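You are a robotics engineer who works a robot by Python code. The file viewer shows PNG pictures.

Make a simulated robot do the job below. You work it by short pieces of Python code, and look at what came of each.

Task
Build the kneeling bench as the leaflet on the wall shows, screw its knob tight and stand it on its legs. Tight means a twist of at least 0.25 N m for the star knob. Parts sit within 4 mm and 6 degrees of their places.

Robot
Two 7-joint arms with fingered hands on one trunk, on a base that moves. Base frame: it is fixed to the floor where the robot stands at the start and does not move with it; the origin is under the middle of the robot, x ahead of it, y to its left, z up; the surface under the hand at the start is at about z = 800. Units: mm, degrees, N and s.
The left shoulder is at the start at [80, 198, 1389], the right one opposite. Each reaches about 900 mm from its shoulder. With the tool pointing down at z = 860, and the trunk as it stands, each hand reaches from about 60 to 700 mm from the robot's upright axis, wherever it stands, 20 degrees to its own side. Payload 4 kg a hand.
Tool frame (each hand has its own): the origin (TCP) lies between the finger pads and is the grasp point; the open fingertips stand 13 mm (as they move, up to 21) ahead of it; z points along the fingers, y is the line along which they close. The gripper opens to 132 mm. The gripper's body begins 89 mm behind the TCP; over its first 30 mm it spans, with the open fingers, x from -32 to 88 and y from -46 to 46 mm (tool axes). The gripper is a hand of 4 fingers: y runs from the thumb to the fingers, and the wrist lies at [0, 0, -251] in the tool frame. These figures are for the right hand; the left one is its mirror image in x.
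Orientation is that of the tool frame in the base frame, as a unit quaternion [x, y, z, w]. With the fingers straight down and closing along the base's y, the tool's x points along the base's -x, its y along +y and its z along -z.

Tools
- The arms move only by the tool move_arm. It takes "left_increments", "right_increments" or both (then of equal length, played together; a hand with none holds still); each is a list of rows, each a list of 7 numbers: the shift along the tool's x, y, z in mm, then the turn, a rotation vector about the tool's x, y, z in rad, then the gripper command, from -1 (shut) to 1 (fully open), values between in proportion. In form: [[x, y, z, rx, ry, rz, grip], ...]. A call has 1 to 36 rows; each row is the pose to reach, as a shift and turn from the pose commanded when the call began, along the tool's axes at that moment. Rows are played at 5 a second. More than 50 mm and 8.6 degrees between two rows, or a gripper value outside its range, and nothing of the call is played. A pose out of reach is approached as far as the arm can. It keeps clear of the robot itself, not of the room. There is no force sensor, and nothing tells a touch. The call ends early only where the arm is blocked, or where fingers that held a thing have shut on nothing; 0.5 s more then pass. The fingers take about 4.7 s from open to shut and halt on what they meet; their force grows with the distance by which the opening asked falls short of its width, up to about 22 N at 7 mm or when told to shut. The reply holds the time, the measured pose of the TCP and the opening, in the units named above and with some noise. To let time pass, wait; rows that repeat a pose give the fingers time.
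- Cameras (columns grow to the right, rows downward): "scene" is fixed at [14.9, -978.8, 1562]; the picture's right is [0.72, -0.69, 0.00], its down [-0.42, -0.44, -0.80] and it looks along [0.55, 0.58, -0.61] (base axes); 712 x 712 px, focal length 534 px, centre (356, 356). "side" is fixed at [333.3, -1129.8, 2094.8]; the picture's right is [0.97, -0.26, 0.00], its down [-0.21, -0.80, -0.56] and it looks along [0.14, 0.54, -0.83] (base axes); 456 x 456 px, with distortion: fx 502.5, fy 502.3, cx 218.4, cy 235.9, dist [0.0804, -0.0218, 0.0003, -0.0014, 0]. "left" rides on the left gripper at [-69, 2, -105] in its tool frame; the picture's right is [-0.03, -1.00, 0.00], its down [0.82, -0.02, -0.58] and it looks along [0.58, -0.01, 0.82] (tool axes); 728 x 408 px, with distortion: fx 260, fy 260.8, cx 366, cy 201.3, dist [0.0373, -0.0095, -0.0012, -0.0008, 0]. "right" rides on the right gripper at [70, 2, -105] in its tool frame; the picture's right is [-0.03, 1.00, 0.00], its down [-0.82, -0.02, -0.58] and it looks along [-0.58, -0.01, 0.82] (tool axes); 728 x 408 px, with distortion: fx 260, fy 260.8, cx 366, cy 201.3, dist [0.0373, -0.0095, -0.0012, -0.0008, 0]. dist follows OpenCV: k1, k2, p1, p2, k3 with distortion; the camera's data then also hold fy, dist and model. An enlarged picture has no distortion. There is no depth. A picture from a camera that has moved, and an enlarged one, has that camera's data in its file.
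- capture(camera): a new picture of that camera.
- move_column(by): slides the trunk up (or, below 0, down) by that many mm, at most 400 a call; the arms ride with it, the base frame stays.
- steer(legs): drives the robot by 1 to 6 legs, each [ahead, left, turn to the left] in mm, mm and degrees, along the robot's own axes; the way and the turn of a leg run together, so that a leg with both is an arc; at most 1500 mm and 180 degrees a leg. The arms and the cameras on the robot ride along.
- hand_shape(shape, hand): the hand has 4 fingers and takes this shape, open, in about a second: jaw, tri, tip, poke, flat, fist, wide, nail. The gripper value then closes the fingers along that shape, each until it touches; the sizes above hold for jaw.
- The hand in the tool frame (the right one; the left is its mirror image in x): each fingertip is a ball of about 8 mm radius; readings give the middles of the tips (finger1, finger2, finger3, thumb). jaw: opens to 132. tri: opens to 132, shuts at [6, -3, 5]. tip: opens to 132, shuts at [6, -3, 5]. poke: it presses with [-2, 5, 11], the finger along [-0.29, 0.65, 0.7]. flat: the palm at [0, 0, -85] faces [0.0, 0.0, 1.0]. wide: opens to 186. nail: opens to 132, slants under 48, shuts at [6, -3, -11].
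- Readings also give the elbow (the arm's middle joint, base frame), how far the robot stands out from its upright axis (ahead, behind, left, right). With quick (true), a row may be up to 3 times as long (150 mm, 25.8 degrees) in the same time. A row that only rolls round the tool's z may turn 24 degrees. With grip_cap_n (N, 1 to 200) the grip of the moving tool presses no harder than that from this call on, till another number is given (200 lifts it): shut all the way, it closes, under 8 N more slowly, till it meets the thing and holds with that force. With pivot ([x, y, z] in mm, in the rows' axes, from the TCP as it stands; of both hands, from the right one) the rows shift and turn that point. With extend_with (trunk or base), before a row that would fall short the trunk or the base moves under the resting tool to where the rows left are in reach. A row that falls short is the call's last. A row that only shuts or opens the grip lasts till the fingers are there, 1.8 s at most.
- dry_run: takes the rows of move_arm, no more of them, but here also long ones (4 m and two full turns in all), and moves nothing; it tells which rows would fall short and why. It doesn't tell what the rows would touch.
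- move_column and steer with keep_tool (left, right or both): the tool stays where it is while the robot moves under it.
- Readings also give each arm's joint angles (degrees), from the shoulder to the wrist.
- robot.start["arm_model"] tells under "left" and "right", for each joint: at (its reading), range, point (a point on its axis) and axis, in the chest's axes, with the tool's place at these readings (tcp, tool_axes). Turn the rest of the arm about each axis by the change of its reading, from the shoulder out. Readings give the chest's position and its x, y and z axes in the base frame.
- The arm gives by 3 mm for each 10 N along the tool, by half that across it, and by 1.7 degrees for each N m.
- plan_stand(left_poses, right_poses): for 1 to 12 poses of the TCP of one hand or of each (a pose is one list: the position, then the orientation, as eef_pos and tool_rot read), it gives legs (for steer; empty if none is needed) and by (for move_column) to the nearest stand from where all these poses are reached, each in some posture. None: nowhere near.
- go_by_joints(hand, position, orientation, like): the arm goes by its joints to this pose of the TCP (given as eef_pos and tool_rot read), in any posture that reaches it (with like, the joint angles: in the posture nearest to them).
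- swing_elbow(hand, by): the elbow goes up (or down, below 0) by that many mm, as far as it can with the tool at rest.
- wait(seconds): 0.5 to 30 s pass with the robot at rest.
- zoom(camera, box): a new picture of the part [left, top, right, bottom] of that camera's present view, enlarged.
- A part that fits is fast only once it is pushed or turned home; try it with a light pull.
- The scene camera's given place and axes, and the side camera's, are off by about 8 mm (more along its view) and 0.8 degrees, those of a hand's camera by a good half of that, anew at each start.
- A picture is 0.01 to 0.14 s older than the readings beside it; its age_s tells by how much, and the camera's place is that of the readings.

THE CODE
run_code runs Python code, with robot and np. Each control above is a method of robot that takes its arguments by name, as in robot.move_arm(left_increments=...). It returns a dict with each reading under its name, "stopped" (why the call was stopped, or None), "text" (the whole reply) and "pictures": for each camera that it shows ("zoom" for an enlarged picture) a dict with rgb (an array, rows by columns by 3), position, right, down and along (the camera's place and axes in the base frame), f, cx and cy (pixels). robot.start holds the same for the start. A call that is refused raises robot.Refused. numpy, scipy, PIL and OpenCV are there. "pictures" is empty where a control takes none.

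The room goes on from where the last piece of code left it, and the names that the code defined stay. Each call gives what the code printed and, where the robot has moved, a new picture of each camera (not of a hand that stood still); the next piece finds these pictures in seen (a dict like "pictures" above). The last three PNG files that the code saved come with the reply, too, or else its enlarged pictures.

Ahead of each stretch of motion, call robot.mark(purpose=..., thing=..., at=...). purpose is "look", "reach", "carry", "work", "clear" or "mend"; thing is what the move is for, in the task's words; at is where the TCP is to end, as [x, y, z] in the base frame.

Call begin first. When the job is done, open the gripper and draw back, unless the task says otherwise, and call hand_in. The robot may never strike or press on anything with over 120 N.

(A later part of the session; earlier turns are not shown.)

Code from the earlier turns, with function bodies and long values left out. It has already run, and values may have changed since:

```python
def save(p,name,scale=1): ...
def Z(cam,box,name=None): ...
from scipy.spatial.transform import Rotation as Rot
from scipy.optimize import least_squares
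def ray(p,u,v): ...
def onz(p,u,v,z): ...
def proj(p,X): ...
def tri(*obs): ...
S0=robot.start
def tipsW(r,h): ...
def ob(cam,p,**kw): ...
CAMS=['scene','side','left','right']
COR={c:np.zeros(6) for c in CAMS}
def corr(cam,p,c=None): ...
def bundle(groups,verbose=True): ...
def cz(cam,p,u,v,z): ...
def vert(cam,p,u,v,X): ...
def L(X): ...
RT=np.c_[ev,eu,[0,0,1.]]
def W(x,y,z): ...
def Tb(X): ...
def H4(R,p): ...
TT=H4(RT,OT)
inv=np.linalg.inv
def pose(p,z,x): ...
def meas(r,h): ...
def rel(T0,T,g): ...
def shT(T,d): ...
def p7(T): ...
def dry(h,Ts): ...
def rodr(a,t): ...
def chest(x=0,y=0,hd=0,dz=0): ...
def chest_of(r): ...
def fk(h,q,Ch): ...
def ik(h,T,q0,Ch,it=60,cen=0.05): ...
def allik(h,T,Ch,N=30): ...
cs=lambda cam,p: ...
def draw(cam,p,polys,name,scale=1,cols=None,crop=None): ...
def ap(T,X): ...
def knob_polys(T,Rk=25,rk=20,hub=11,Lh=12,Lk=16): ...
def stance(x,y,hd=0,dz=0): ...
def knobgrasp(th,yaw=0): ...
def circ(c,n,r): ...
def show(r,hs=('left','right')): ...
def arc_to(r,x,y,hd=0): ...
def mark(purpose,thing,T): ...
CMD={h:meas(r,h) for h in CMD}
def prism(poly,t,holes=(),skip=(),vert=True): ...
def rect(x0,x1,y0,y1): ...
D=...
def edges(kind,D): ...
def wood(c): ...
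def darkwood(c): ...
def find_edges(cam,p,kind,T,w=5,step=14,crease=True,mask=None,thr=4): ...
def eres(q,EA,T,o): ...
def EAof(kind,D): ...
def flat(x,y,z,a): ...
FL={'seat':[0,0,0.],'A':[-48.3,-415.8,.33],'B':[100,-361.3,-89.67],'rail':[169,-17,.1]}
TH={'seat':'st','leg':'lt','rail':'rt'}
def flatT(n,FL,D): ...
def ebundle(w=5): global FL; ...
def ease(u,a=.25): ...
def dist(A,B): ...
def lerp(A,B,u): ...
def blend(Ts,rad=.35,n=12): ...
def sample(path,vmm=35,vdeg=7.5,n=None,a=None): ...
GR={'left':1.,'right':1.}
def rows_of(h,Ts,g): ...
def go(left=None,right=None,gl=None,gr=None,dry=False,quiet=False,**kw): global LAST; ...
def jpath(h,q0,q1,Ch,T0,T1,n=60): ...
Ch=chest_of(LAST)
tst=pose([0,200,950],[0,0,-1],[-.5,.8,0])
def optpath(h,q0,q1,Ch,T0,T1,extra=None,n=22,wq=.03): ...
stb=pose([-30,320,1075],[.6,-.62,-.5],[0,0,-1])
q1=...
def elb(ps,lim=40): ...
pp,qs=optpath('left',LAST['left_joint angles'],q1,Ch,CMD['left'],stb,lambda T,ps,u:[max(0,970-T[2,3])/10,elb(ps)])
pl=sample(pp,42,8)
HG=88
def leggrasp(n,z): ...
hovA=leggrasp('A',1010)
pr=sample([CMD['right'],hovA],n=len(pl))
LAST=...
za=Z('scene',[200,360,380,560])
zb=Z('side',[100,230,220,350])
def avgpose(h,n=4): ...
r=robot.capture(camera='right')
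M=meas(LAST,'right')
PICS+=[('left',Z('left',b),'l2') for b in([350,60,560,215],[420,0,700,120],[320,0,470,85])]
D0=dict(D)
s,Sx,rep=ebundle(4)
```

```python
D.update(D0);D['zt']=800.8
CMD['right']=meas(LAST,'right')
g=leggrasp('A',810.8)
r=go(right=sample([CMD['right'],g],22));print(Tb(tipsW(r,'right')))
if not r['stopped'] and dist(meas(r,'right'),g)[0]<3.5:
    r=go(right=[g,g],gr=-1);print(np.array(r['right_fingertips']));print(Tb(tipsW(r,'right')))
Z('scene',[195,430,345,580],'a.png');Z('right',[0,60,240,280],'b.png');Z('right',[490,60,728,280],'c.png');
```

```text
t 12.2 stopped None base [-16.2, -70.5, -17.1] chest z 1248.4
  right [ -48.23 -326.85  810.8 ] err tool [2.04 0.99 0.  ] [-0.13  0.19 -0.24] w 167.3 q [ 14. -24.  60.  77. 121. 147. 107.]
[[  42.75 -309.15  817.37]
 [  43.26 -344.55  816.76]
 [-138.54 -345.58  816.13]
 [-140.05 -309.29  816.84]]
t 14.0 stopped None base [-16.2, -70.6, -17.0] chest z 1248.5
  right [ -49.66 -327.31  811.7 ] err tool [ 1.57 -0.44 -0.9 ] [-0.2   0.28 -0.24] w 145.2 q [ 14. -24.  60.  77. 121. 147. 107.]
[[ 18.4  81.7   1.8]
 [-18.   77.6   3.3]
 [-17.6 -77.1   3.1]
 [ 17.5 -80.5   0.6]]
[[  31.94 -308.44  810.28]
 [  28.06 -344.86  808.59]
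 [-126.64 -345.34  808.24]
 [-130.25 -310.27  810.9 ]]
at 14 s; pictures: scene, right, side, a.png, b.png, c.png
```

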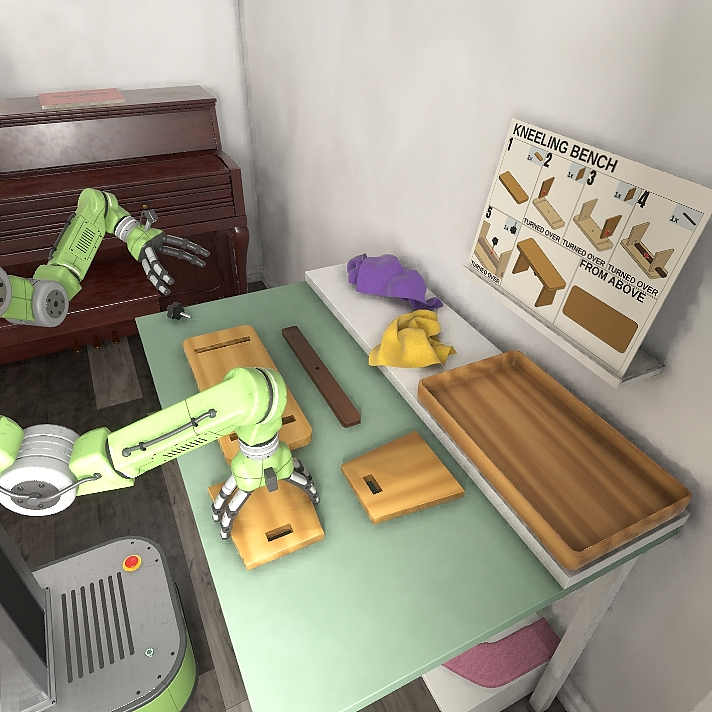

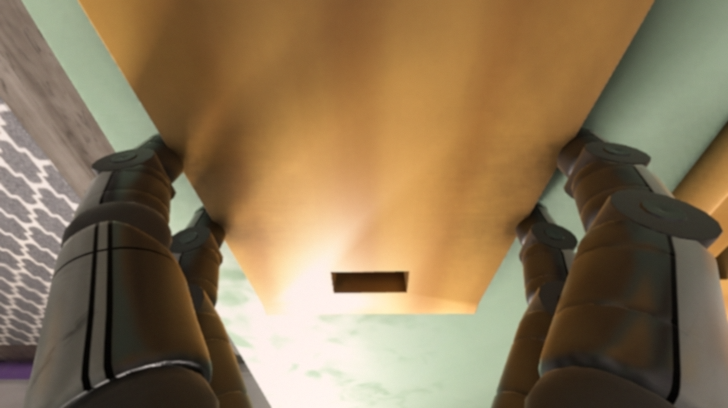

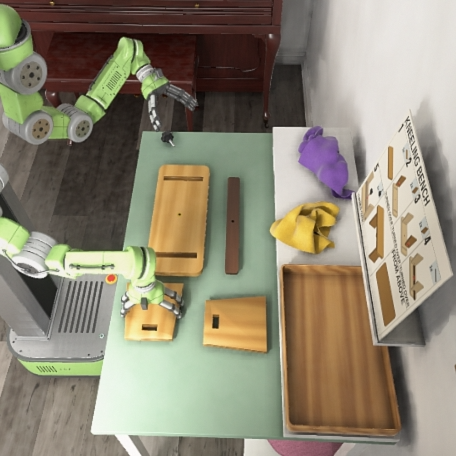

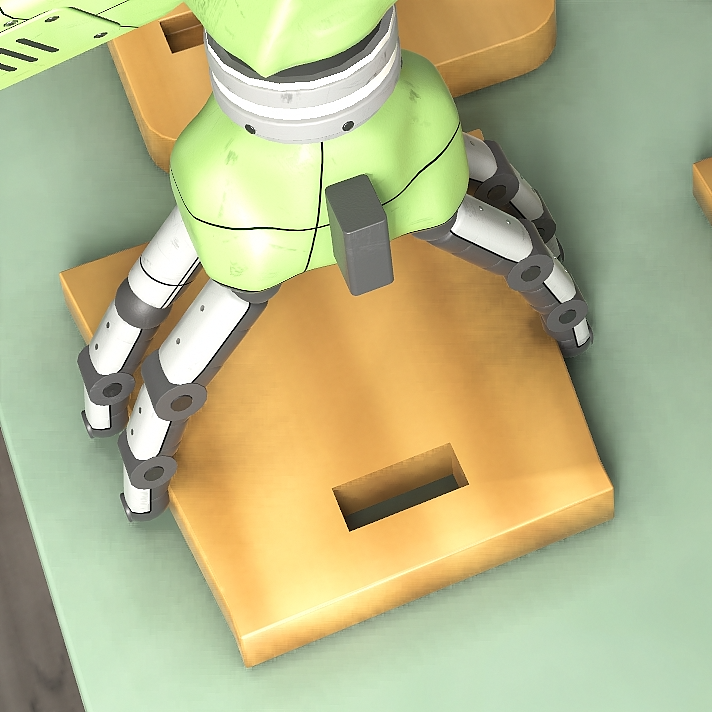

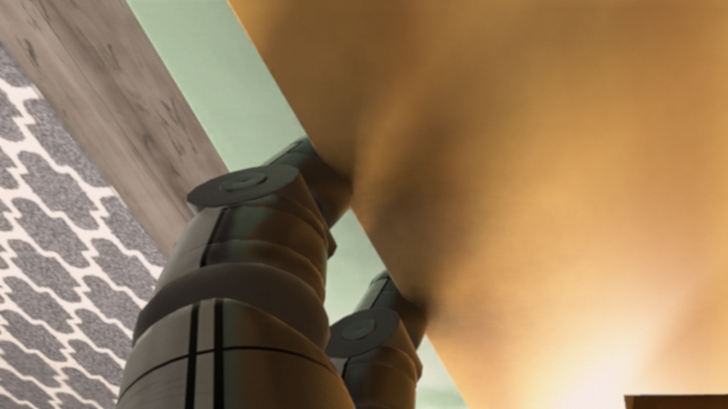

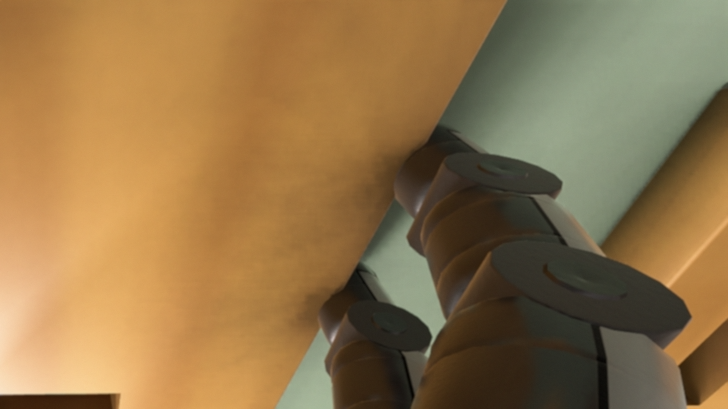

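```python
def dT(x): return H4(Rot.from_rotvec(np.array(x[3:])*.001).as_matrix(),x[:3])
def fitpose(kind,T,pics,ws=(14,7,4,3),crease=True,prior=(8,60),verbose=True,masks=None,thr=4):
    EA=EAof(kind,D);T0=T
    for w in ws:
        EO=[(corr(c,p),find_edges(c,p,kind,T,w,crease=crease,mask=masks[i] if masks else None,thr=thr)) for i,(c,p) in enumerate(pics)];EO=[e for e in EO if len(e[1])]
        sg=max(.6,w/6)
        def raw(x): return np.concatenate([eres(q,EA,T@dT(x),o) for q,o in EO])
        def res(x):
            r=raw(x);E=inv(T0)@T@dT(x)
            return np.r_[np.sign(r)*np.sqrt(np.log1p((r/sg)**2))*sg,E[:3,3]/prior[0],Rot.from_matrix(E[:3,:3]).as_rotvec()*1000/prior[1]]
        s=least_squares(res,np.zeros(6));rr=raw(s.x);T=T@dT(s.x)
    sd=np.sqrt(np.diag(inv(s.jac.T@s.jac)))
    if verbose:print('  fit',kind,[len(e[1]) for e in EO],'med',round(float(np.median(np.abs(rr))),2),'sd',sd[:3],np.degrees(sd[3:]/1000))
    return T
def pr6(T): return np.r_[T[:3,3],np.degrees(Rot.from_matrix(T[:3,:3]).as_rotvec())]
def polys(kind,T): return [ap(T,np.linspace(a,b,8)) for a,b in EAof(kind,D)]
RB=[[60,0,400,330],[340,0,680,330],[230,220,510,345]]
def rpics(bs=RB,h='right'): return [(h,Z(h,b)) for b in bs]
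ps=rpics();TA=fitpose('leg',flatT('A',FL,D),ps);GA0=inv(meas(LAST,'right'))@TA
print('on table',pr6(inv(TT)@TA),'in hand',GA0[:3,3])
pre2=pose([0,147.5,812+HG+28],[0,1,0],[0,0,1])
mark('carry','first leg',shT(pre2,[0,0,-28]))
r=go(right=sample([CMD['right'],shT(CMD['right'],[0,0,40])],12))
ps=rpics();TA=fitpose('leg',meas(r,'right')@GA0,ps);GA=inv(meas(r,'right'))@TA;print('slip',pr6(inv(GA0)@GA));print(np.array(r['right_fingertips']))
LEGC=np.array([[x,y,z] for x,y in[(-65,0),(65,0),(82,170),(-82,170)] for z in(0,-18)],float)
Ch=chest_of(r);q1,e=ik('right',pre2,[-20,5,20,64,114,-83,23],Ch);print(q1,e)
def exA(T,ps,u):
    c=Tb(ap(T@GA,LEGC));return [max(0,840+35*np.sin(np.pi*u)**.5-c[:,2].min())/5,elb(ps),max(0,c[:,1].max()-185)/8,max(0,c[:,0].max()-250)/8]
pp,qs=optpath('right',r['right_joint angles'],q1,Ch,CMD['right'],pre2,exA)
for T,q in zip(pp[::8],qs[::8]):print(Tb(T[:3,3]).round(),T[:3,2]@RT,q.round(),Tb(ap(T@GA,LEGC)).min(0).round(),Tb(ap(T@GA,LEGC)).max(0).round())
pr=sample(pp,32,6.5);print(len(pr),go(right=pr,dry=True),go(right=pr+[shT(pre2,[0,0,-35]),shT(pre2,[0,-200,0]),pose([0,-300,880],[0,0,-1],[0,1,0])],dry=True))
draw('right',ps[2][1],polys('leg',TA),'a.png')
```

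```text
fit leg [56, 56, 71] med 0.25 sd [0.1  0.14 0.09] [0.05 0.1  0.05]
on table [ -48.93 -418.08  818.13    0.14   -0.04    0.06] in hand [-90.74   0.24  -6.87]
t 15.7 stopped None base [-16.2, -70.5, -17.1] chest z 1252.2
  right [ -49.61 -329.72  850.3 ] err tool [-0.83 -0.39  0.5 ] [-0.13  0.19 -0.33] w 143.5 q [ 14. -29.  73.  70. 117. 152. 104.]
  fit leg [56, 52, 63] med 0.23 sd [0.11 0.14 0.09] [0.05 0.11 0.05]
slip [-0.32  2.46  1.94 -0.7   0.1   0.16]
[[ 18.4  81.7   1.8]
 [-18.   77.6   3.3]
 [-17.6 -77.1   3.1]
 [ 17.5 -80.5   0.6]]
[-18.69   3.29  22.21  67.31 113.02 -83.26  26.95] 1.3090432769689366e-06
[ -49. -329.  851.] [-0. -0. -1.] [ 14. -29.  73.  70. 117. 152. 104.] [-131. -417.  839.] [  33. -247.  860.]
[  39. -286.  905.] [ 0.13 -0.21 -0.97] [ -1.  -9.  60.  72.  99. 156.  85.] [ -68. -393.  871.] [ 133. -179.  936.]
[  86. -221.  951.] [ 0.3  -0.39 -0.87] [-16.   4.  48.  77.  87. 152.  72.] [ -26. -324.  896.] [ 191. -112. 1006.]
[  95. -175.  972.] [ 0.51 -0.54 -0.67] [-29.   5.  37.  85.  82. 135.  68.] [  -6. -248.  884.] [ 194.  -90. 1057.]
[ 100. -140.  985.] [ 0.78 -0.51 -0.36] [-37.  -1.  28.  95.  85. 105.  69.] [  29. -241.  874.] [ 173.  -51. 1090.]
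[104. -86. 995.] [ 0.98 -0.2  -0.08] [-39. -10.  20. 103.  93.  68.  69.] [  77. -198.  883.] [ 135.   22. 1095.]
[ 94. -25. 996.] [0.98 0.2  0.1 ] [-35. -14.  14. 106. 103.  30.  64.] [  62. -118.  903.] [ 129.   73. 1072.]
[ 81.  23. 997.] [0.83 0.51 0.21] [-27. -13.  12. 102. 111.  -4.  54.] [ 13. -61. 909.] [ 154.  112. 1099.]
[ 68.  67. 992.] [0.61 0.75 0.25] [-21.  -8.  13.  93. 115. -34.  43.] [-19. -10. 885.] [ 165.  145. 1107.]
[ 40. 116. 967.] [0.31 0.94 0.17] [-18.  -2.  17.  80. 115. -61.  33.] [-44.  70. 863.] [ 139.  162. 1071.]
Traceback (most recent call last):
  File "code25", line 32, in <module>
    pr=sample(pp,32,6.5);print(len(pr),go(right=pr,dry=True),go(right=pr+[shT(pre2,[0,0,-35]),shT(pre2,[0,-200,0]),pose([0,-300,880],[0,0,-1],[0,1,0])],dry=True))
                                       ~~^^^^^^^^^^^^^^^^^^^
  File "code19", line 36, in go
    t=robot.dry_run(**a)['text'];return ' | '.join(l for l in t.split('\n') if 'fingertips' not in l)
      ~~~~~~~~~~~~~^^^^^
Refused: the rows must be a list of 1 to 36 entries
at 16 s; pictures: scene, right, side, 082_zoom.png, 083_zoom.png, 084_zoom.png
```

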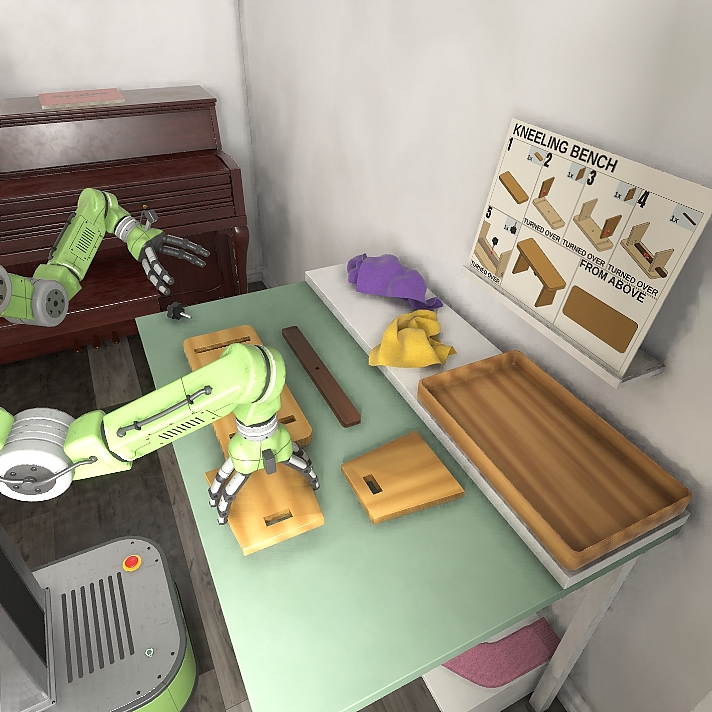

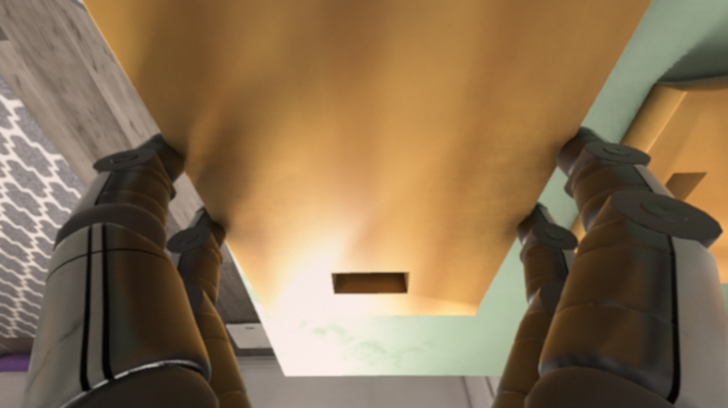

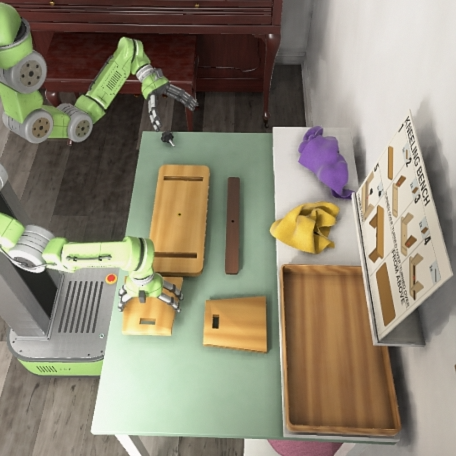

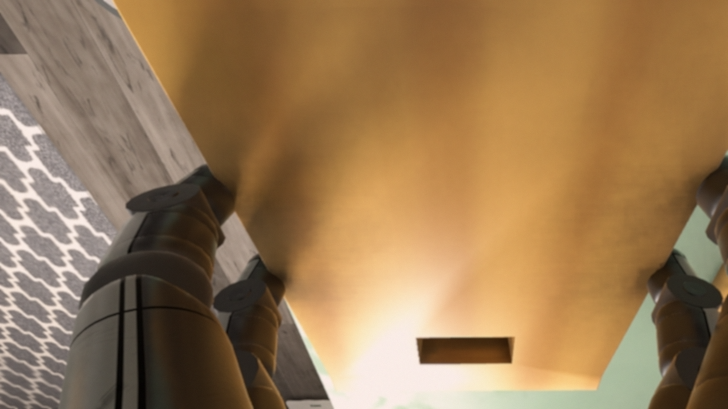

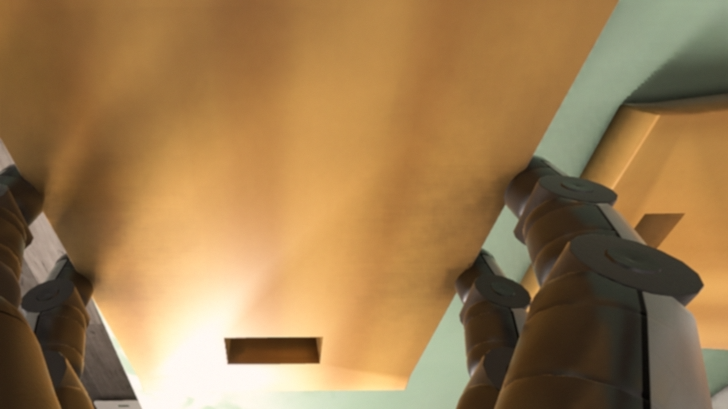

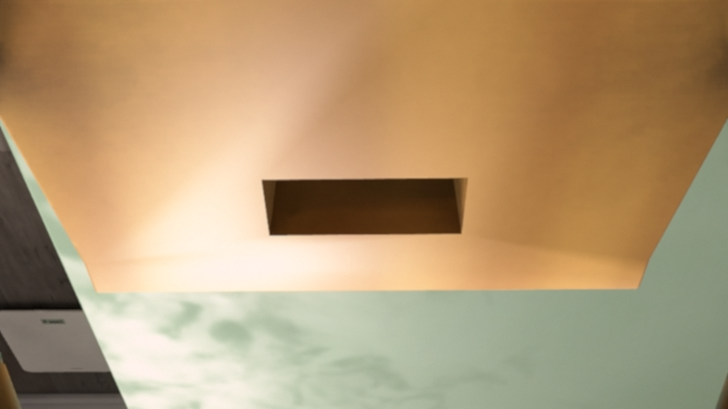

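```python
def camT(p):
    M=np.c_[p['right'],p['down'],p['along']];U,_,Vt=np.linalg.svd(M);return H4(U@Vt,p['position'])
MC={h:inv(meas(S0,h))@camT(S0['pictures'][h]) for h in CMD}
def toolof(h,p): return camT(p)@inv(MC[h])
print(pr6(inv(MC['right'])@inv(meas(LAST,'right'))@camT(LAST['pictures']['right'])))
for p in [LAST['pictures']['right']]+[p for _,p in ps]+[seen['right']]+[robot.capture(camera='right')['pictures']['right'] for _ in range(3)]: print(Tb(toolof('right',p)[:3,3]))
GA=inv(toolof('right',ps[0][1]))@TA;print(pr6(inv(GA0)@GA))
pp,qs=optpath('right',LAST['right_joint angles'],q1,Ch,CMD['right'],pre2,exA,wq=.012)
for T,q in zip(pp[::8],qs[::8]):print(Tb(T[:3,3]).round(),T[:3,2]@RT,q.round(),Tb(ap(T@GA,LEGC)).min(0).round(),Tb(ap(T@GA,LEGC)).max(0).round())
pr=sample(pp,36,7.8);print(len(pr));print(go(right=pr,dry=True),go(right=pr+[shT(pre2,[0,0,-35]),shT(pre2,[0,-200,0]),pose([0,-300,880],[0,0,-1],[0,1,0])],dry=True))
```

```text
Traceback (most recent call last):
  File "code26", line 6, in <module>
    print(pr6(inv(MC['right'])@inv(meas(LAST,'right'))@camT(LAST['pictures']['right'])))
                                                            ~~~~~~~~~~~~~~~~^^^^^^^^^
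KeyError: 'right'
at 16 s; pictures: none, as the robot has not moved
```

```python
for p in [p for _,p in ps]+[seen['right']]+[robot.capture(camera='right')['pictures']['right'] for _ in range(3)]: print(Tb(toolof('right',p)[:3,3]))
GA=inv(toolof('right',ps[0][1]))@TA;print(pr6(inv(GA0)@GA))
pp,qs=optpath('right',LAST['right_joint angles'],q1,Ch,CMD['right'],pre2,exA,wq=.012)
for T,q in zip(pp[::8],qs[::8]):print(Tb(T[:3,3]).round(),T[:3,2]@RT,q.round(),Tb(ap(T@GA,LEGC)).min(0).round(),Tb(ap(T@GA,LEGC)).max(0).round())
pr=sample(pp,36,7.8);print(len(pr));print(go(right=pr,dry=True),go(right=pr+[shT(pre2,[0,0,-35]),shT(pre2,[0,-200,0]),pose([0,-300,880],[0,0,-1],[0,1,0])],dry=True))
```

```text
[ -49.91 -328.3   851.75]
[ -49.91 -328.3   851.75]
[ -49.91 -328.3   851.75]
[ -49.91 -328.3   851.75]
[ -49.91 -328.3   851.75]
[ -49.91 -328.3   851.75]
[ -49.91 -328.3   851.75]
[ 0.12  1.03  0.4  -0.64 -0.04  0.27]
[ -49. -329.  851.] [-0. -0. -1.] [ 14. -29.  73.  70. 117. 152. 104.] [-131. -419.  838.] [  33. -248.  858.]
[  44. -284.  907.] [ 0.1  -0.23 -0.97] [ -2.  -8.  63.  66.  98. 156.  85.] [ -62. -392.  874.] [ 140. -179.  937.]
[  94. -220.  957.] [ 0.28 -0.42 -0.86] [-16.   5.  51.  70.  85. 151.  73.] [ -17. -323.  898.] [ 202. -114. 1014.]
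[ 106. -183.  976.] [ 0.52 -0.54 -0.66] [-27.   6.  38.  84.  84. 131.  69.] [   8. -254.  886.] [ 207. -102. 1062.]
[ 112. -159.  985.] [ 0.81 -0.46 -0.36] [-33.  -2.  24. 101.  93.  98.  69.] [  50. -263.  874.] [ 182.  -66. 1090.]
[ 110. -105.  996.] [ 0.99 -0.1  -0.08] [-32. -11.  14. 112. 107.  56.  67.] [  94. -217.  883.] [ 133.    6. 1098.]
[ 93. -40. 999.] [0.95 0.3  0.13] [-27. -14.   9. 111. 122.  15.  60.] [  53. -135.  903.] [ 136.   61. 1081.]
[ 80.   6. 998.] [0.77 0.57 0.3 ] [-21. -12.   9. 100. 130. -20.  48.] [  3. -66. 913.] [ 162.   89. 1097.]
[ 68.  51. 990.] [0.53 0.77 0.34] [-16.  -6.  13.  86. 130. -47.  37.] [-22. -18. 884.] [ 170.  127. 1102.]
[ 39. 107. 967.] [0.25 0.94 0.23] [-16.  -0.  18.  75. 123. -68.  30.] [-44.  64. 863.] [ 138.  154. 1068.]
42
Traceback (most recent call last):
  File "code27", line 6, in <module>
    pr=sample(pp,36,7.8);print(len(pr));print(go(right=pr,dry=True),go(right=pr+[shT(pre2,[0,0,-35]),shT(pre2,[0,-200,0]),pose([0,-300,880],[0,0,-1],[0,1,0])],dry=True))
                                              ~~^^^^^^^^^^^^^^^^^^^
  File "code19", line 36, in go
    t=robot.dry_run(**a)['text'];return ' | '.join(l for l in t.split('\n') if 'fingertips' not in l)
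      ~~~~~~~~~~~~~^^^^^
Refused: the rows must be a list of 1 to 36 entries
at 16 s; pictures: none, as the robot has not moved
```

```python
pp,qs=optpath('right',LAST['right_joint angles'],q1,Ch,CMD['right'],pre2,exA,wq=.025)
for cut in (80,78,76,74,72):
    pr=sample(pp[:cut],45,8.45);print(cut,len(pr),Tb(pr[-1][:3,3]))
    if len(pr)<=36:break
print(max(dist(a,b)[1] for a,b in zip(pr,pr[1:])),max(dist(a,b)[0] for a,b in zip(pr,pr[1:])))
print(go(right=pr,dry=True));print(go(right=pr[3:]+[shT(pre2,[0,0,-35]),shT(pre2,[0,-200,0]),pose([0,-300,880],[0,0,-1],[0,1,0])],dry=True))
for T,q in zip(pp[::6],qs[::6]):print(Tb(T[:3,3]).round(),q.round(),Tb(ap(T@GA,LEGC)).min(0).round(),Tb(ap(T,[0,0,-251])).round(),Tb(fk('right',q,Ch)[1][3]).round())
```

```text
80 39 [ -0.  147.5 928. ]
78 38 [ 11.74 140.43 940.64]
76 37 [ 22.83 130.99 952.67]
74 36 [ 32.86 119.82 963.73]
8.44996893931671 36.243048800556075
right hand would fall short: row 24, 25, 26, 27, 28, 29, 30, 31, 32, 33, 34, 35, 36 (row 24: joint 6, 7 at its end (1 is at the shoulder); short by 6.0 mm and 124.0 degrees; another posture of the arm reaches the last pose; with extend_with the robot looks for a place from which the rows are in reach)
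right hand would fall short: row 21, 22, 23, 24, 25, 26, 27, 28, 29, 30, 31, 32, 33, 34, 35, 36 (row 21: joint 6, 7 at its end (1 is at the shoulder); short by 5.0 mm and 124.0 degrees; another posture of the arm reaches the last pose; with extend_with the robot looks for a place from which the rows are in reach)
[ -49. -329.  851.] [ 14. -29.  73.  70. 117. 152. 104.] [-131. -419.  838.] [[ -49. -329. 1102.]] [-336. -263. 1011.]
[  21. -303.  893.] [  3. -13.  64.  71. 103. 156.  88.] [ -81. -409.  862.] [[  -3. -260. 1139.]] [-282. -253. 1010.]
[  71. -257.  935.] [ -8.  -1.  54.  74.  91. 156.  77.] [ -40. -365.  893.] [[  17. -179. 1168.]] [-245. -223. 1013.]
[  91. -210.  962.] [-20.   5.  45.  80.  83. 149.  70.] [ -18. -308.  897.] [[   4.  -98. 1169.]] [-239. -190. 1005.]
[  92. -178.  974.] [-29.   6.  35.  87.  80. 135.  68.] [  -7. -250.  884.] [[ -35.  -38. 1139.]] [-263. -171.  982.]
[  92. -154.  983.] [-36.   1.  27.  95.  81. 114.  69.] [  13. -247.  874.] [[ -86.  -12. 1089.]] [-306. -179.  953.]
[  94. -122.  992.] [-40.  -5.  19. 103.  86.  88.  70.] [  45. -231.  877.] [[-131.  -21. 1038.]] [-350. -209.  931.]
[ 91. -77. 996.] [-39. -11.  13. 109.  94.  59.  69.] [  75. -183.  888.] [[-158.  -49.  997.]] [-387. -241.  922.]
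[ 82. -31. 996.] [-35. -14.  10. 110. 101.  31.  64.] [  51. -121.  905.] [[-163.  -79.  969.]] [-410. -259.  919.]
[ 73.   7. 998.] [-29. -14.   8. 108. 108.   5.  57.] [ 13. -75. 917.] [[-148. -103.  950.]] [-413. -259.  919.]
[ 66.  40. 999.] [-24. -11.   9. 102. 113. -19.  48.] [-13. -42. 898.] [[-117. -119.  936.]] [-398. -250.  919.]
[ 57.  76. 991.] [-20.  -7.  11.  93. 115. -41.  40.] [-30.   5. 882.] [[ -79. -126.  928.]] [-367. -238.  922.]
[ 37. 114. 969.] [-18.  -2.  16.  82. 115. -61.  33.] [-46.  69. 864.] [[ -40. -121.  925.]] [-330. -226.  931.]
[  6. 144. 934.] [-19.   3.  21.  69. 113. -80.  28.] [-73. 133. 842.] [[  -5. -106.  927.]] [-294. -212.  946.]
at 16 s; pictures: scene, side
```

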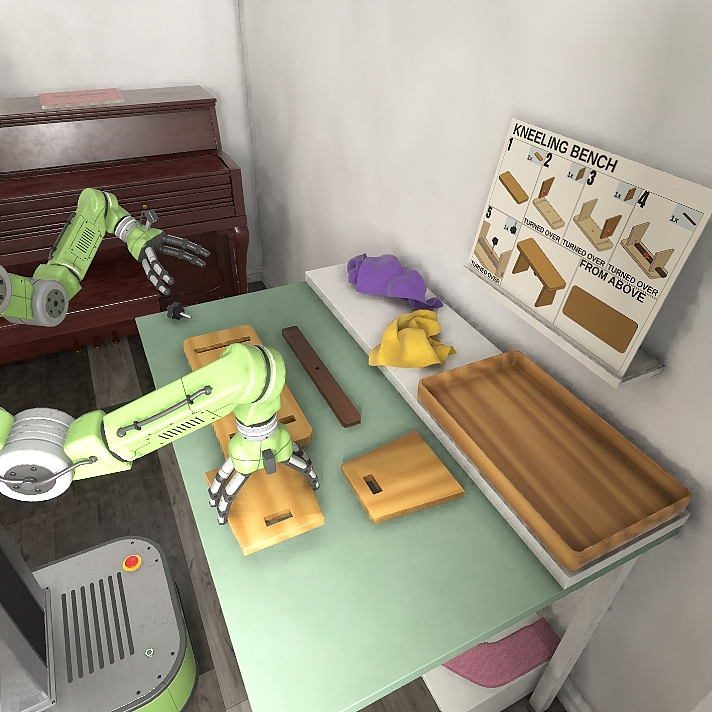

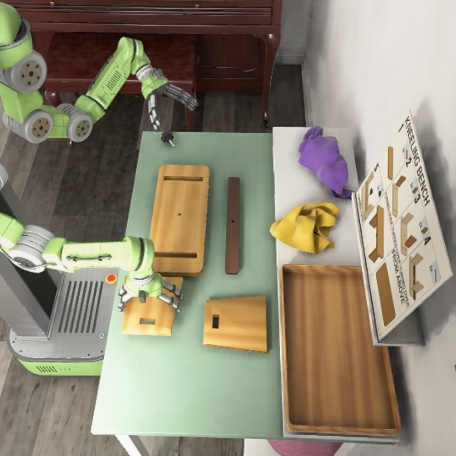

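```python
def rows_of(h,Ts,g):
    if g is None:g=GR[h]
    g=np.broadcast_to(g,len(Ts));out=[];pv=np.zeros(3)
    for T,gg in zip(Ts,g):
        r=rel(CMD[h],T,gg);v=np.array(r[3:6]);a=np.linalg.norm(v)
        if a>1e-6:
            v2=v*(1-2*np.pi/a)
            if np.linalg.norm(v2-pv)<np.linalg.norm(v-pv):v=v2
        pv=v;r[3:6]=[float(x) for x in v];out.append(r)
    return out
print(go(right=pr,dry=True));print(go(right=pr[3:]+[shT(pre2,[0,0,-35]),shT(pre2,[0,-200,0]),pose([0,-300,880],[0,.5,-1],[0,1,0])],dry=True))
rw=np.array(rows_of('right',pr,-1));print(np.degrees(np.linalg.norm(np.diff(rw[:,3:6],axis=0),axis=1)))
```

```text
every row is in reach
every row is in reach
[ 4.23  7.06  8.45  8.45  8.45  8.45  8.46  8.46  8.47  8.48  8.48  8.49  8.49  8.48  8.48  8.48  8.49  8.5   8.51  8.54  8.59  8.71  8.94  9.34  9.93 10.7
 11.57 12.47 13.38 14.34 15.38 16.57 14.92  9.5   3.26]
at 16 s; pictures: scene, side
```

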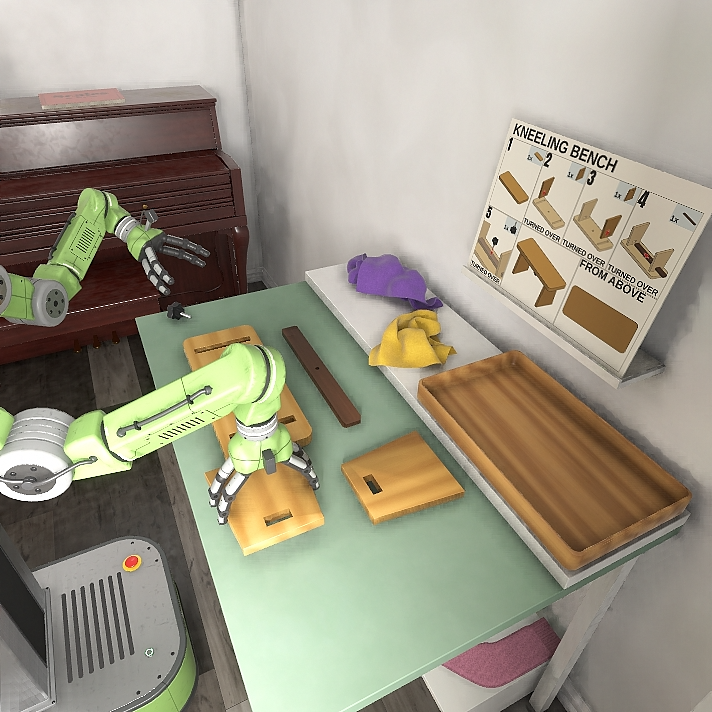

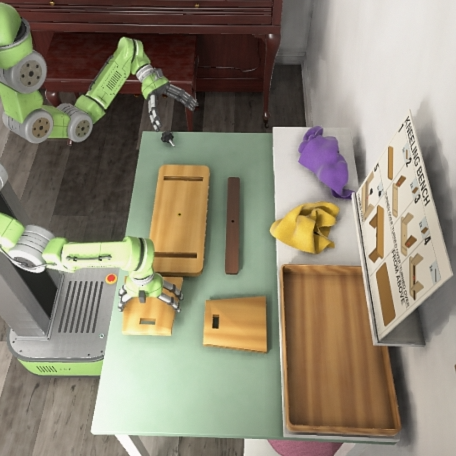

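```python
def legin(yc,h=0):
    "leg pose in the seat frame, tenon end h above the seat face"
    return H4(np.c_[[1,0,0],[0,0,1],[0,-1,0]],[0,yc-D['lt']/2,h])
TS=flatT('seat',FL,D)
pre=TS@legin(150,16)@inv(GA)
pp=[T@lerp(np.eye(4),inv(pre2)@pre,u) for T,u in zip(pp,np.linspace(0,1,80))]
p1=sample(pp[:37],36,7.5)
r=go(right=p1)
p2=sample(pp[36:],30,7.5);t=go(right=p2+[shT(pre2,[0,0,-35]),shT(pre2,[0,-200,0]),pose([0,-300,880],[0,.5,-1],[0,1,0])],dry=True);print(t)
if not r['stopped'] and t.startswith('every'):
    r=go(right=p2)
    ps=rpics()
    TA=fitpose('leg',toolof('right',ps[0][1])@GA,ps);GA1=inv(toolof('right',ps[0][1]))@TA;print('slip',pr6(inv(GA)@GA1))
    print(pr6(inv(TS@legin(150))@TA))
    draw('right',ps[2][1],polys('leg',TA)+polys('seat',TS),'a.png')
    zl=Z('left',[370,20,570,190]);draw('left',zl,polys('leg',TA)+polys('seat',TS),'b.png')
```

```text
t 20.8 stopped None base [-16.2, -70.5, -17.1] chest z 1253.2
  right [  93.66 -121.45  992.9 ] err tool [-0.89 -0.92  1.1 ] [-0.17  0.2   0.13] w 143.6 q [-40. -29.  65.  70.  85.  83.  83.]
every row is in reach
t 27.3 stopped None base [-16.2, -70.5, -17.0] chest z 1247.5
  right [  2.25 143.99 931.4 ] err tool [3.2  2.57 0.01] [ 0.08 -0.07 -0.11] w 144.5 q [-18.  19. -11.  89. 113. -84.  31.]
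  fit leg [61, 61, 70] med 0.17 sd [0.09 0.14 0.09] [0.04 0.09 0.05]
slip [ 0.06  0.03  0.25 -0.07  0.06 -0.03]
[ 1.51 19.39 -0.6  -0.    0.29 -0.02]
at 27 s; pictures: scene, right, side, a.png, b.png
```

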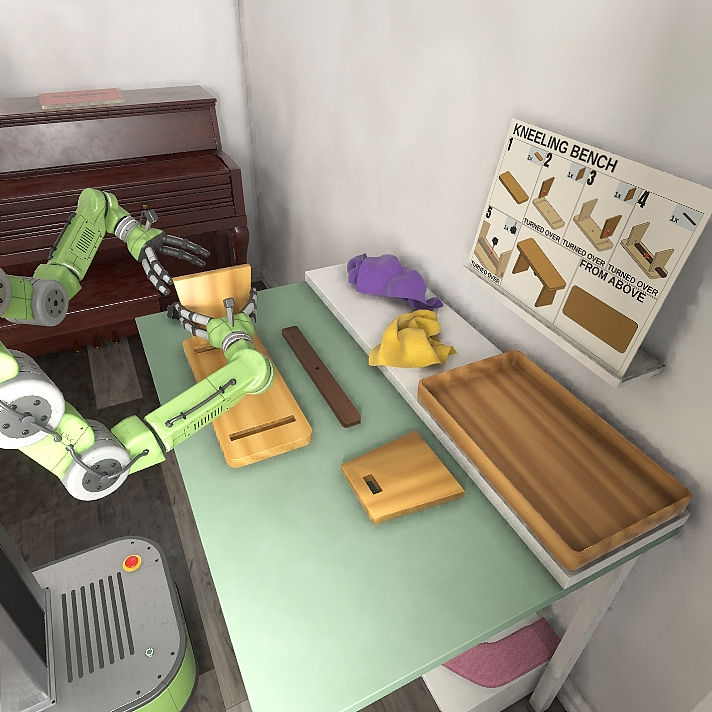

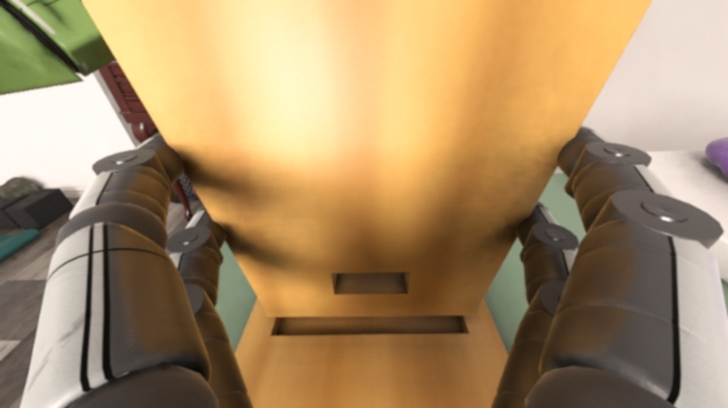

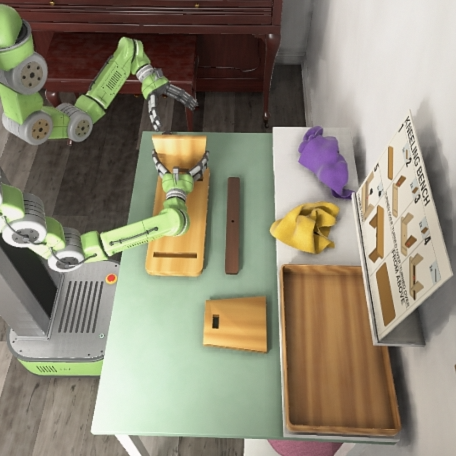

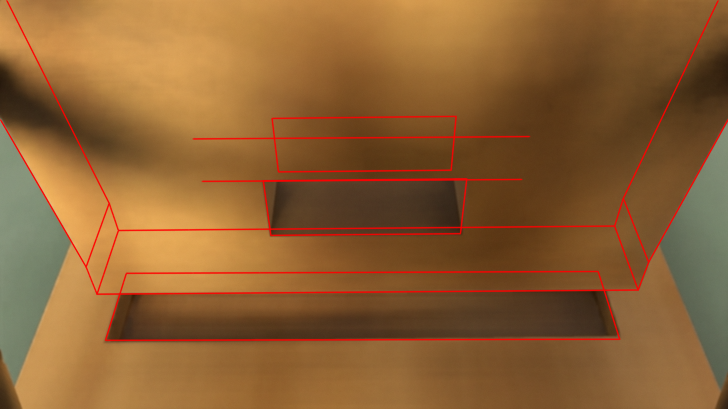

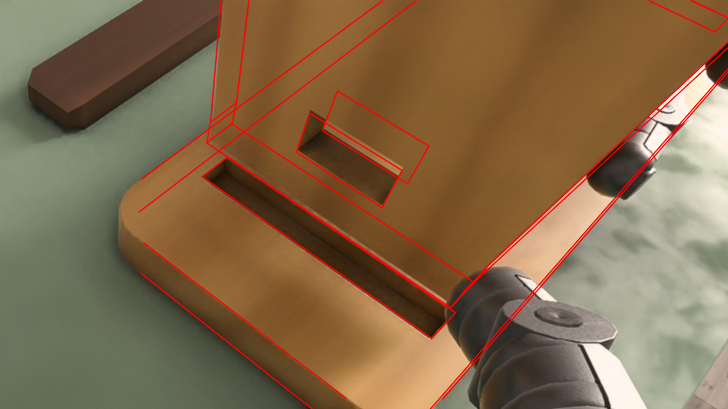

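```python
from scipy.spatial import ConvexHull
def hull(kind): return ConvexHull(EAof(kind,D).reshape(-1,3)).equations
def hidden(c,X,eq,T,m=1.5):
    a,b=ap(inv(T),[c,X]);da=eq[:,:3]@a+eq[:,3]-m;dd=eq[:,:3]@(b-a)
    with np.errstate(divide='ignore',invalid='ignore'):t=-da/dd
    lo=max(0,t[dd<0].max(initial=0));hi=min(1,t[dd>0].min(initial=1));return lo<hi
def relfit(objs,pics,free,ws=(8,4,3),verbose=True,crease=True,thr=3.5):
    "objs: name->(kind,T); free: name->(mm,mrad) priors. Each camera may shift a little."
    objs=dict(objs);T0={n:objs[n][1] for n in objs};cams=sorted({c for c,_ in pics});dc={c:np.zeros(6) for c in cams};fn=list(free)
    sc6=np.array([1,1,1,.001,.001,.001]);EA={k:EAof(k,D) for k in TH};HU={k:hull(k) for k in TH}
    for w in ws:
        EO=[];sg=max(.6,w/6)
        for c,p in pics:
            keep=COR[c].copy();COR[c]=keep+dc[c];cp=corr(c,p)['position']
            try:
                for n,(k,T) in objs.items():
                    def mask(e,t,u):
                        X=ap(T,EA[k][e,0]+t*(EA[k][e,1]-EA[k][e,0]))[0]
                        return not any(hidden(cp,X,HU[k2],T2) for n2,(k2,T2) in objs.items() if n2!=n)
                    o=find_edges(c,p,k,T,w,step=10,mask=mask,crease=crease,thr=thr)
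                    if len(o):EO.append((c,p,n,o))
            finally:COR[c]=keep
        def un(x): return {n:objs[n][1]@dT(x[6*fn.index(n):6*fn.index(n)+6]) if n in fn else objs[n][1] for n in objs},{c:x[6*(len(fn)+i):6*(len(fn)+i)+6]*sc6 for i,c in enumerate(cams)}
        def raw(x):
            O,Cc=un(x);return [eres(corr(c,p,COR[c]+Cc[c]),EA[objs[n][0]],O[n],o) for c,p,n,o in EO]
        def res(x):
            O,Cc=un(x);r=np.concatenate(raw(x));r=[np.sign(r)*np.sqrt(np.log1p((r/sg)**2))*sg]
            for n in fn:
                E=inv(T0[n])@O[n];r+=[E[:3,3]/free[n][0],Rot.from_matrix(E[:3,:3]).as_rotvec()*1000/free[n][1]]
            for c in cams:r.append(Cc[c]/sc6/(np.array([1.2]*3+[3.5]*3) if c in CMD else np.array([.3]*3+[.3]*3)))
            return np.concatenate(r)
        s=least_squares(res,np.r_[np.zeros(6*len(fn)),np.concatenate([dc[c]/sc6 for c in cams])],max_nfev=30)
        rr=raw(s.x);O,dc=un(s.x);objs={n:(objs[n][0],O[n]) for n in objs}
    if verbose:
        print('  ',[(c,n,len(r),round(float(np.median(np.abs(r))),2)) for (c,p,n,o),r in zip(EO,rr)])
        for c in cams:print('   d',c,dc[c][:3],np.degrees(dc[c][3:]))
    return {n:objs[n][1] for n in objs},dc
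def toolfit(h,p,dc): return camT(corr(h,p,COR[h]+dc[h]))@inv(MC[h]@H4(Rot.from_rotvec(COR[h][3:]).as_matrix(),COR[h][:3]))
RB=[[60,0,400,330],[340,0,680,330],[220,235,520,405]]
def pics2(): return rpics(RB)+[('left',Z('left',[360,20,560,205])),('scene',Z('scene',[165,255,275,365])),('side',Z('side',[140,125,220,205]))]
ps=pics2()
O,dc=relfit({'seat':('seat',TS),'A':('leg',TA)},ps,{'A':(8,60)});print('all',pr6(inv(TS@legin(150))@O['A']))
O_,dc_=relfit({'seat':('seat',TS),'A':('leg',TA)},ps[:3],{'A':(8,60)});print('right only',pr6(inv(TS@legin(150))@O_['A']))
O_,dc_=relfit({'seat':('seat',TS),'A':('leg',TA)},ps[3:4],{'A':(8,60)});print('left only',pr6(inv(TS@legin(150))@O_['A']))
print(pr6(inv(CMD['right'])@toolfit('right',ps[0][1],dc)))
```

```text
[('right', 'seat', 8, 0.13), ('right', 'A', 77, 0.16), ('right', 'seat', 8, 0.06), ('right', 'A', 78, 0.14), ('right', 'seat', 71, 0.14), ('right', 'A', 101, 0.25), ('left', 'seat', 82, 0.16), ('left', 'A', 66, 0.33), ('scene', 'seat', 48, 0.19), ('scene', 'A', 116, 0.29), ('side', 'seat', 36, 0.16), ('side', 'A', 85, 0.33)]
   d left [ 0.01  0.85 -1.76] [ 0.08  0.01 -0.07]
   d right [-0.23 -0.3  -0.28] [-0.06  0.15  0.38]
   d scene [ 0.08  0.13 -0.22] [-0.01  0.   -0.01]
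   d side [ 0.04  0.01 -0.08] [-0.  0.  0.]
all [ 1.23 19.63 -0.41 -0.05 -0.09 -0.23]
   [('right', 'seat', 8, 0.09), ('right', 'A', 77, 0.15), ('right', 'seat', 8, 0.03), ('right', 'A', 78, 0.13), ('right', 'seat', 71, 0.1), ('right', 'A', 102, 0.25)]
   d right [-0.25 -0.16 -0.41] [-0.01  0.15  0.37]
right only [ 1.19 19.74 -0.33 -0.01 -0.07 -0.24]
   [('left', 'seat', 82, 0.16), ('left', 'A', 70, 0.19)]
   d left [-0.22  0.25 -1.3 ] [ 0.    0.06 -0.01]
left only [ 1.88 15.98  3.65 -2.08 -0.03 -0.25]
[ 3.66  1.54  0.67 -0.11 -0.    0.21]
at 27 s; pictures: 106_zoom.png, 107_zoom.png, 108_zoom.png
```

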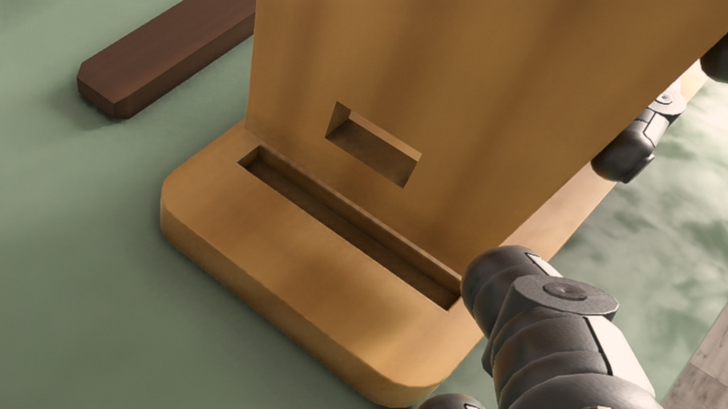

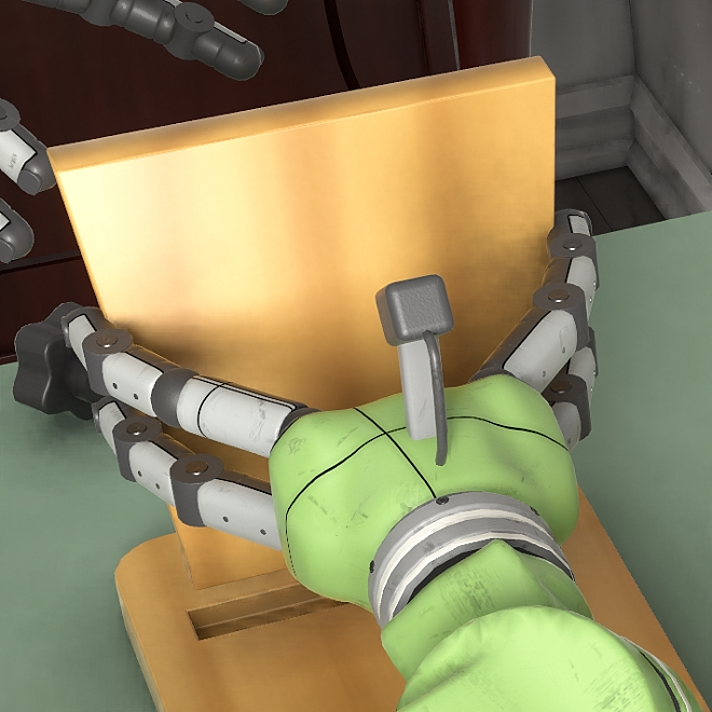

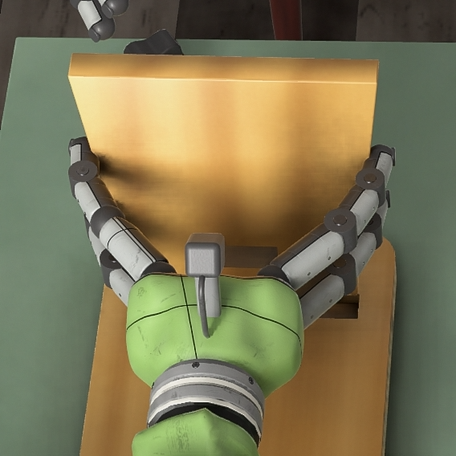

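```python
CMD['right']=toolfit('right',ps[0][1],dc);GA=inv(CMD['right'])@O['A']
r=go(right=sample([CMD['right'],TS@legin(150,3)@inv(GA)],7))
def legcheck(n,yc,picsf,G,others={},verbose=False):
    ps=picsf();O,dc=relfit({'seat':('seat',TS),n:('leg',toolof('right',ps[0][1])@G),**others},ps,{n:(8,60)},verbose=verbose)
    Tt=toolfit('right',ps[0][1],dc);print('leg in slot frame',pr6(inv(TS@legin(yc))@O[n]),'| slip',pr6(inv(G)@inv(Tt)@O[n]),'| tool-cmd',pr6(inv(CMD['right'])@Tt))
    return O[n],Tt,ps
TA,Tt,ps=legcheck('A',150,pics2,GA)
save(ps[2][1],'a.png');save(ps[3][1],'b.png')
```

```text
t 28.3 stopped None base [-16.2, -70.5, -17.1] chest z 1247.5
  right [ -0.29 142.1  912.9 ] err tool [-2.31  0.11 -2.1 ] [0.21 0.09 0.06] w 144.0 q [-18.  19. -12.  87. 114. -84.  28.]
leg in slot frame [-0.28  2.61  2.04 -0.26  0.26 -0.  ] | slip [ 0.1   0.33  0.16 -0.06  0.04  0.02] | tool-cmd [-0.72 -0.37 -1.57  0.22 -0.2   0.02]
at 28 s; pictures: scene, right, side, a.png, b.png
```

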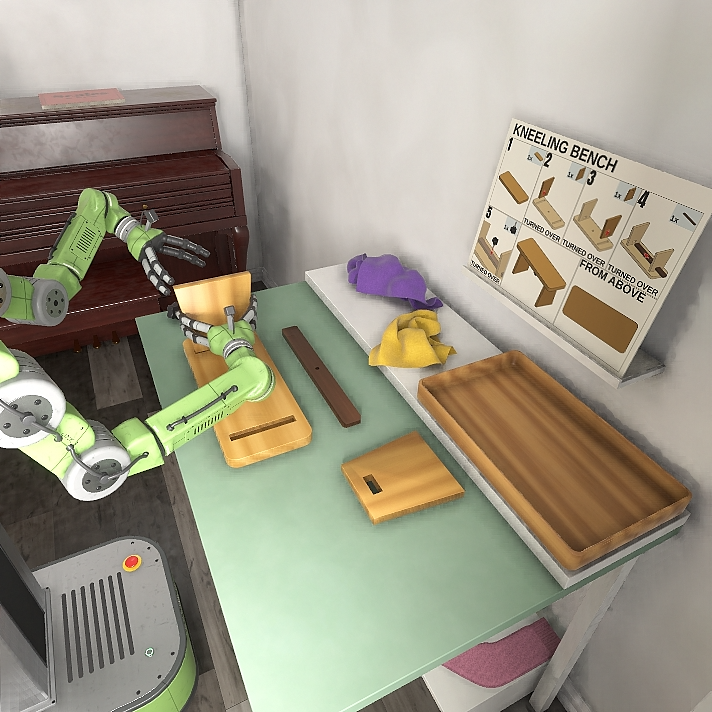

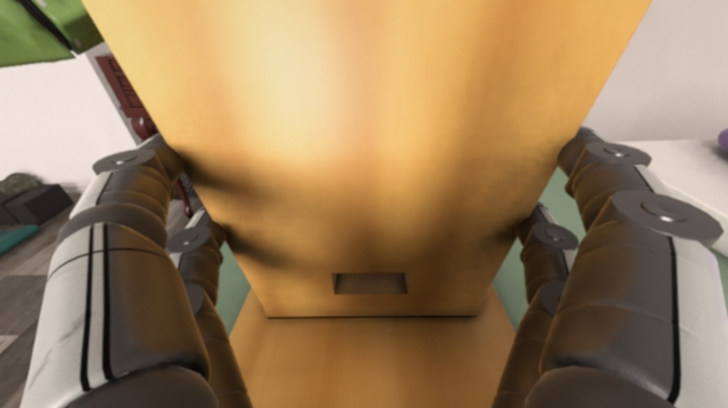

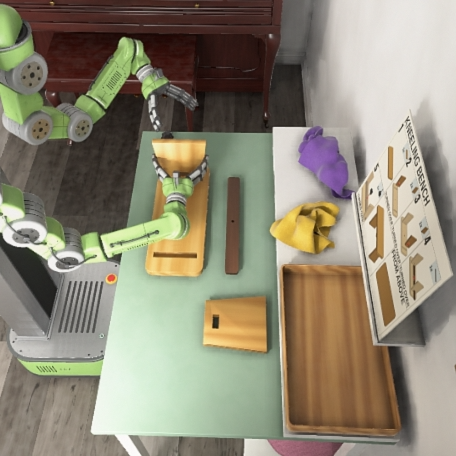

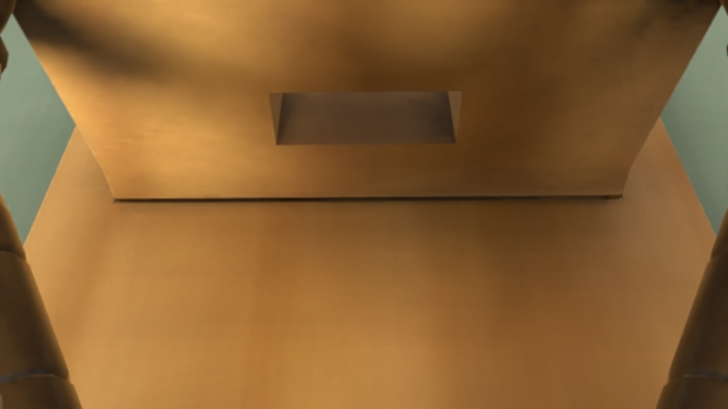

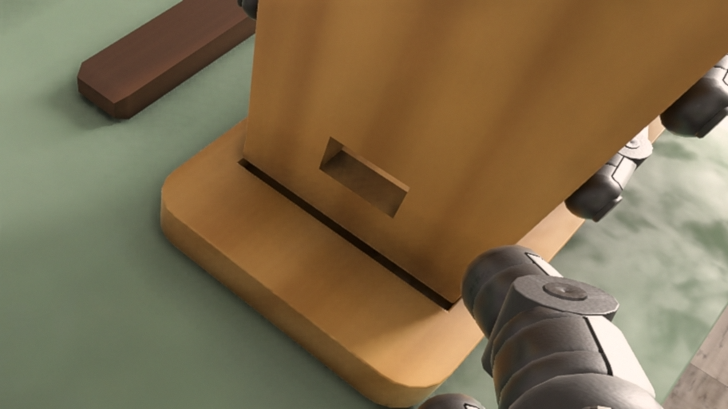

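```python
def legto(TA,Tt,Ts):
    "commands that move the leg from its measured pose to the wanted ones"
    CMD['right']=Tt;G=inv(Tt)@TA;return [T@G_ for T in Ts for G_ in [inv(G)]]
r=go(right=legto(TA,Tt,[TS@legin(149.2,2.3),TS@legin(149.9,1.6),TS@legin(149.9,0.3),TS@legin(149.9,-1.2),TS@legin(149.9,-2.8)]))
TA,Tt,ps=legcheck('A',150,pics2,GA)
save(ps[2][1],'a.png');save(ps[3][1],'b.png')
```

```text
t 29.5 stopped None base [-16.2, -70.5, -17.1] chest z 1247.6
  right [  1.02 144.53 911.  ] err tool [1.88 1.48 0.44] [-0.34  0.52 -0.11] w 145.0 q [-19.  19. -12.  86. 114. -82.  26.]
leg in slot frame [ 0.19 -0.05 -2.36  0.89 -0.25  0.04] | slip [-0.01  0.49 -0.5   0.44  0.13 -0.12] | tool-cmd [ 2.6   0.05  1.24 -0.35  0.39 -0.18]
at 30 s; pictures: scene, right, side, a.png, b.png
```

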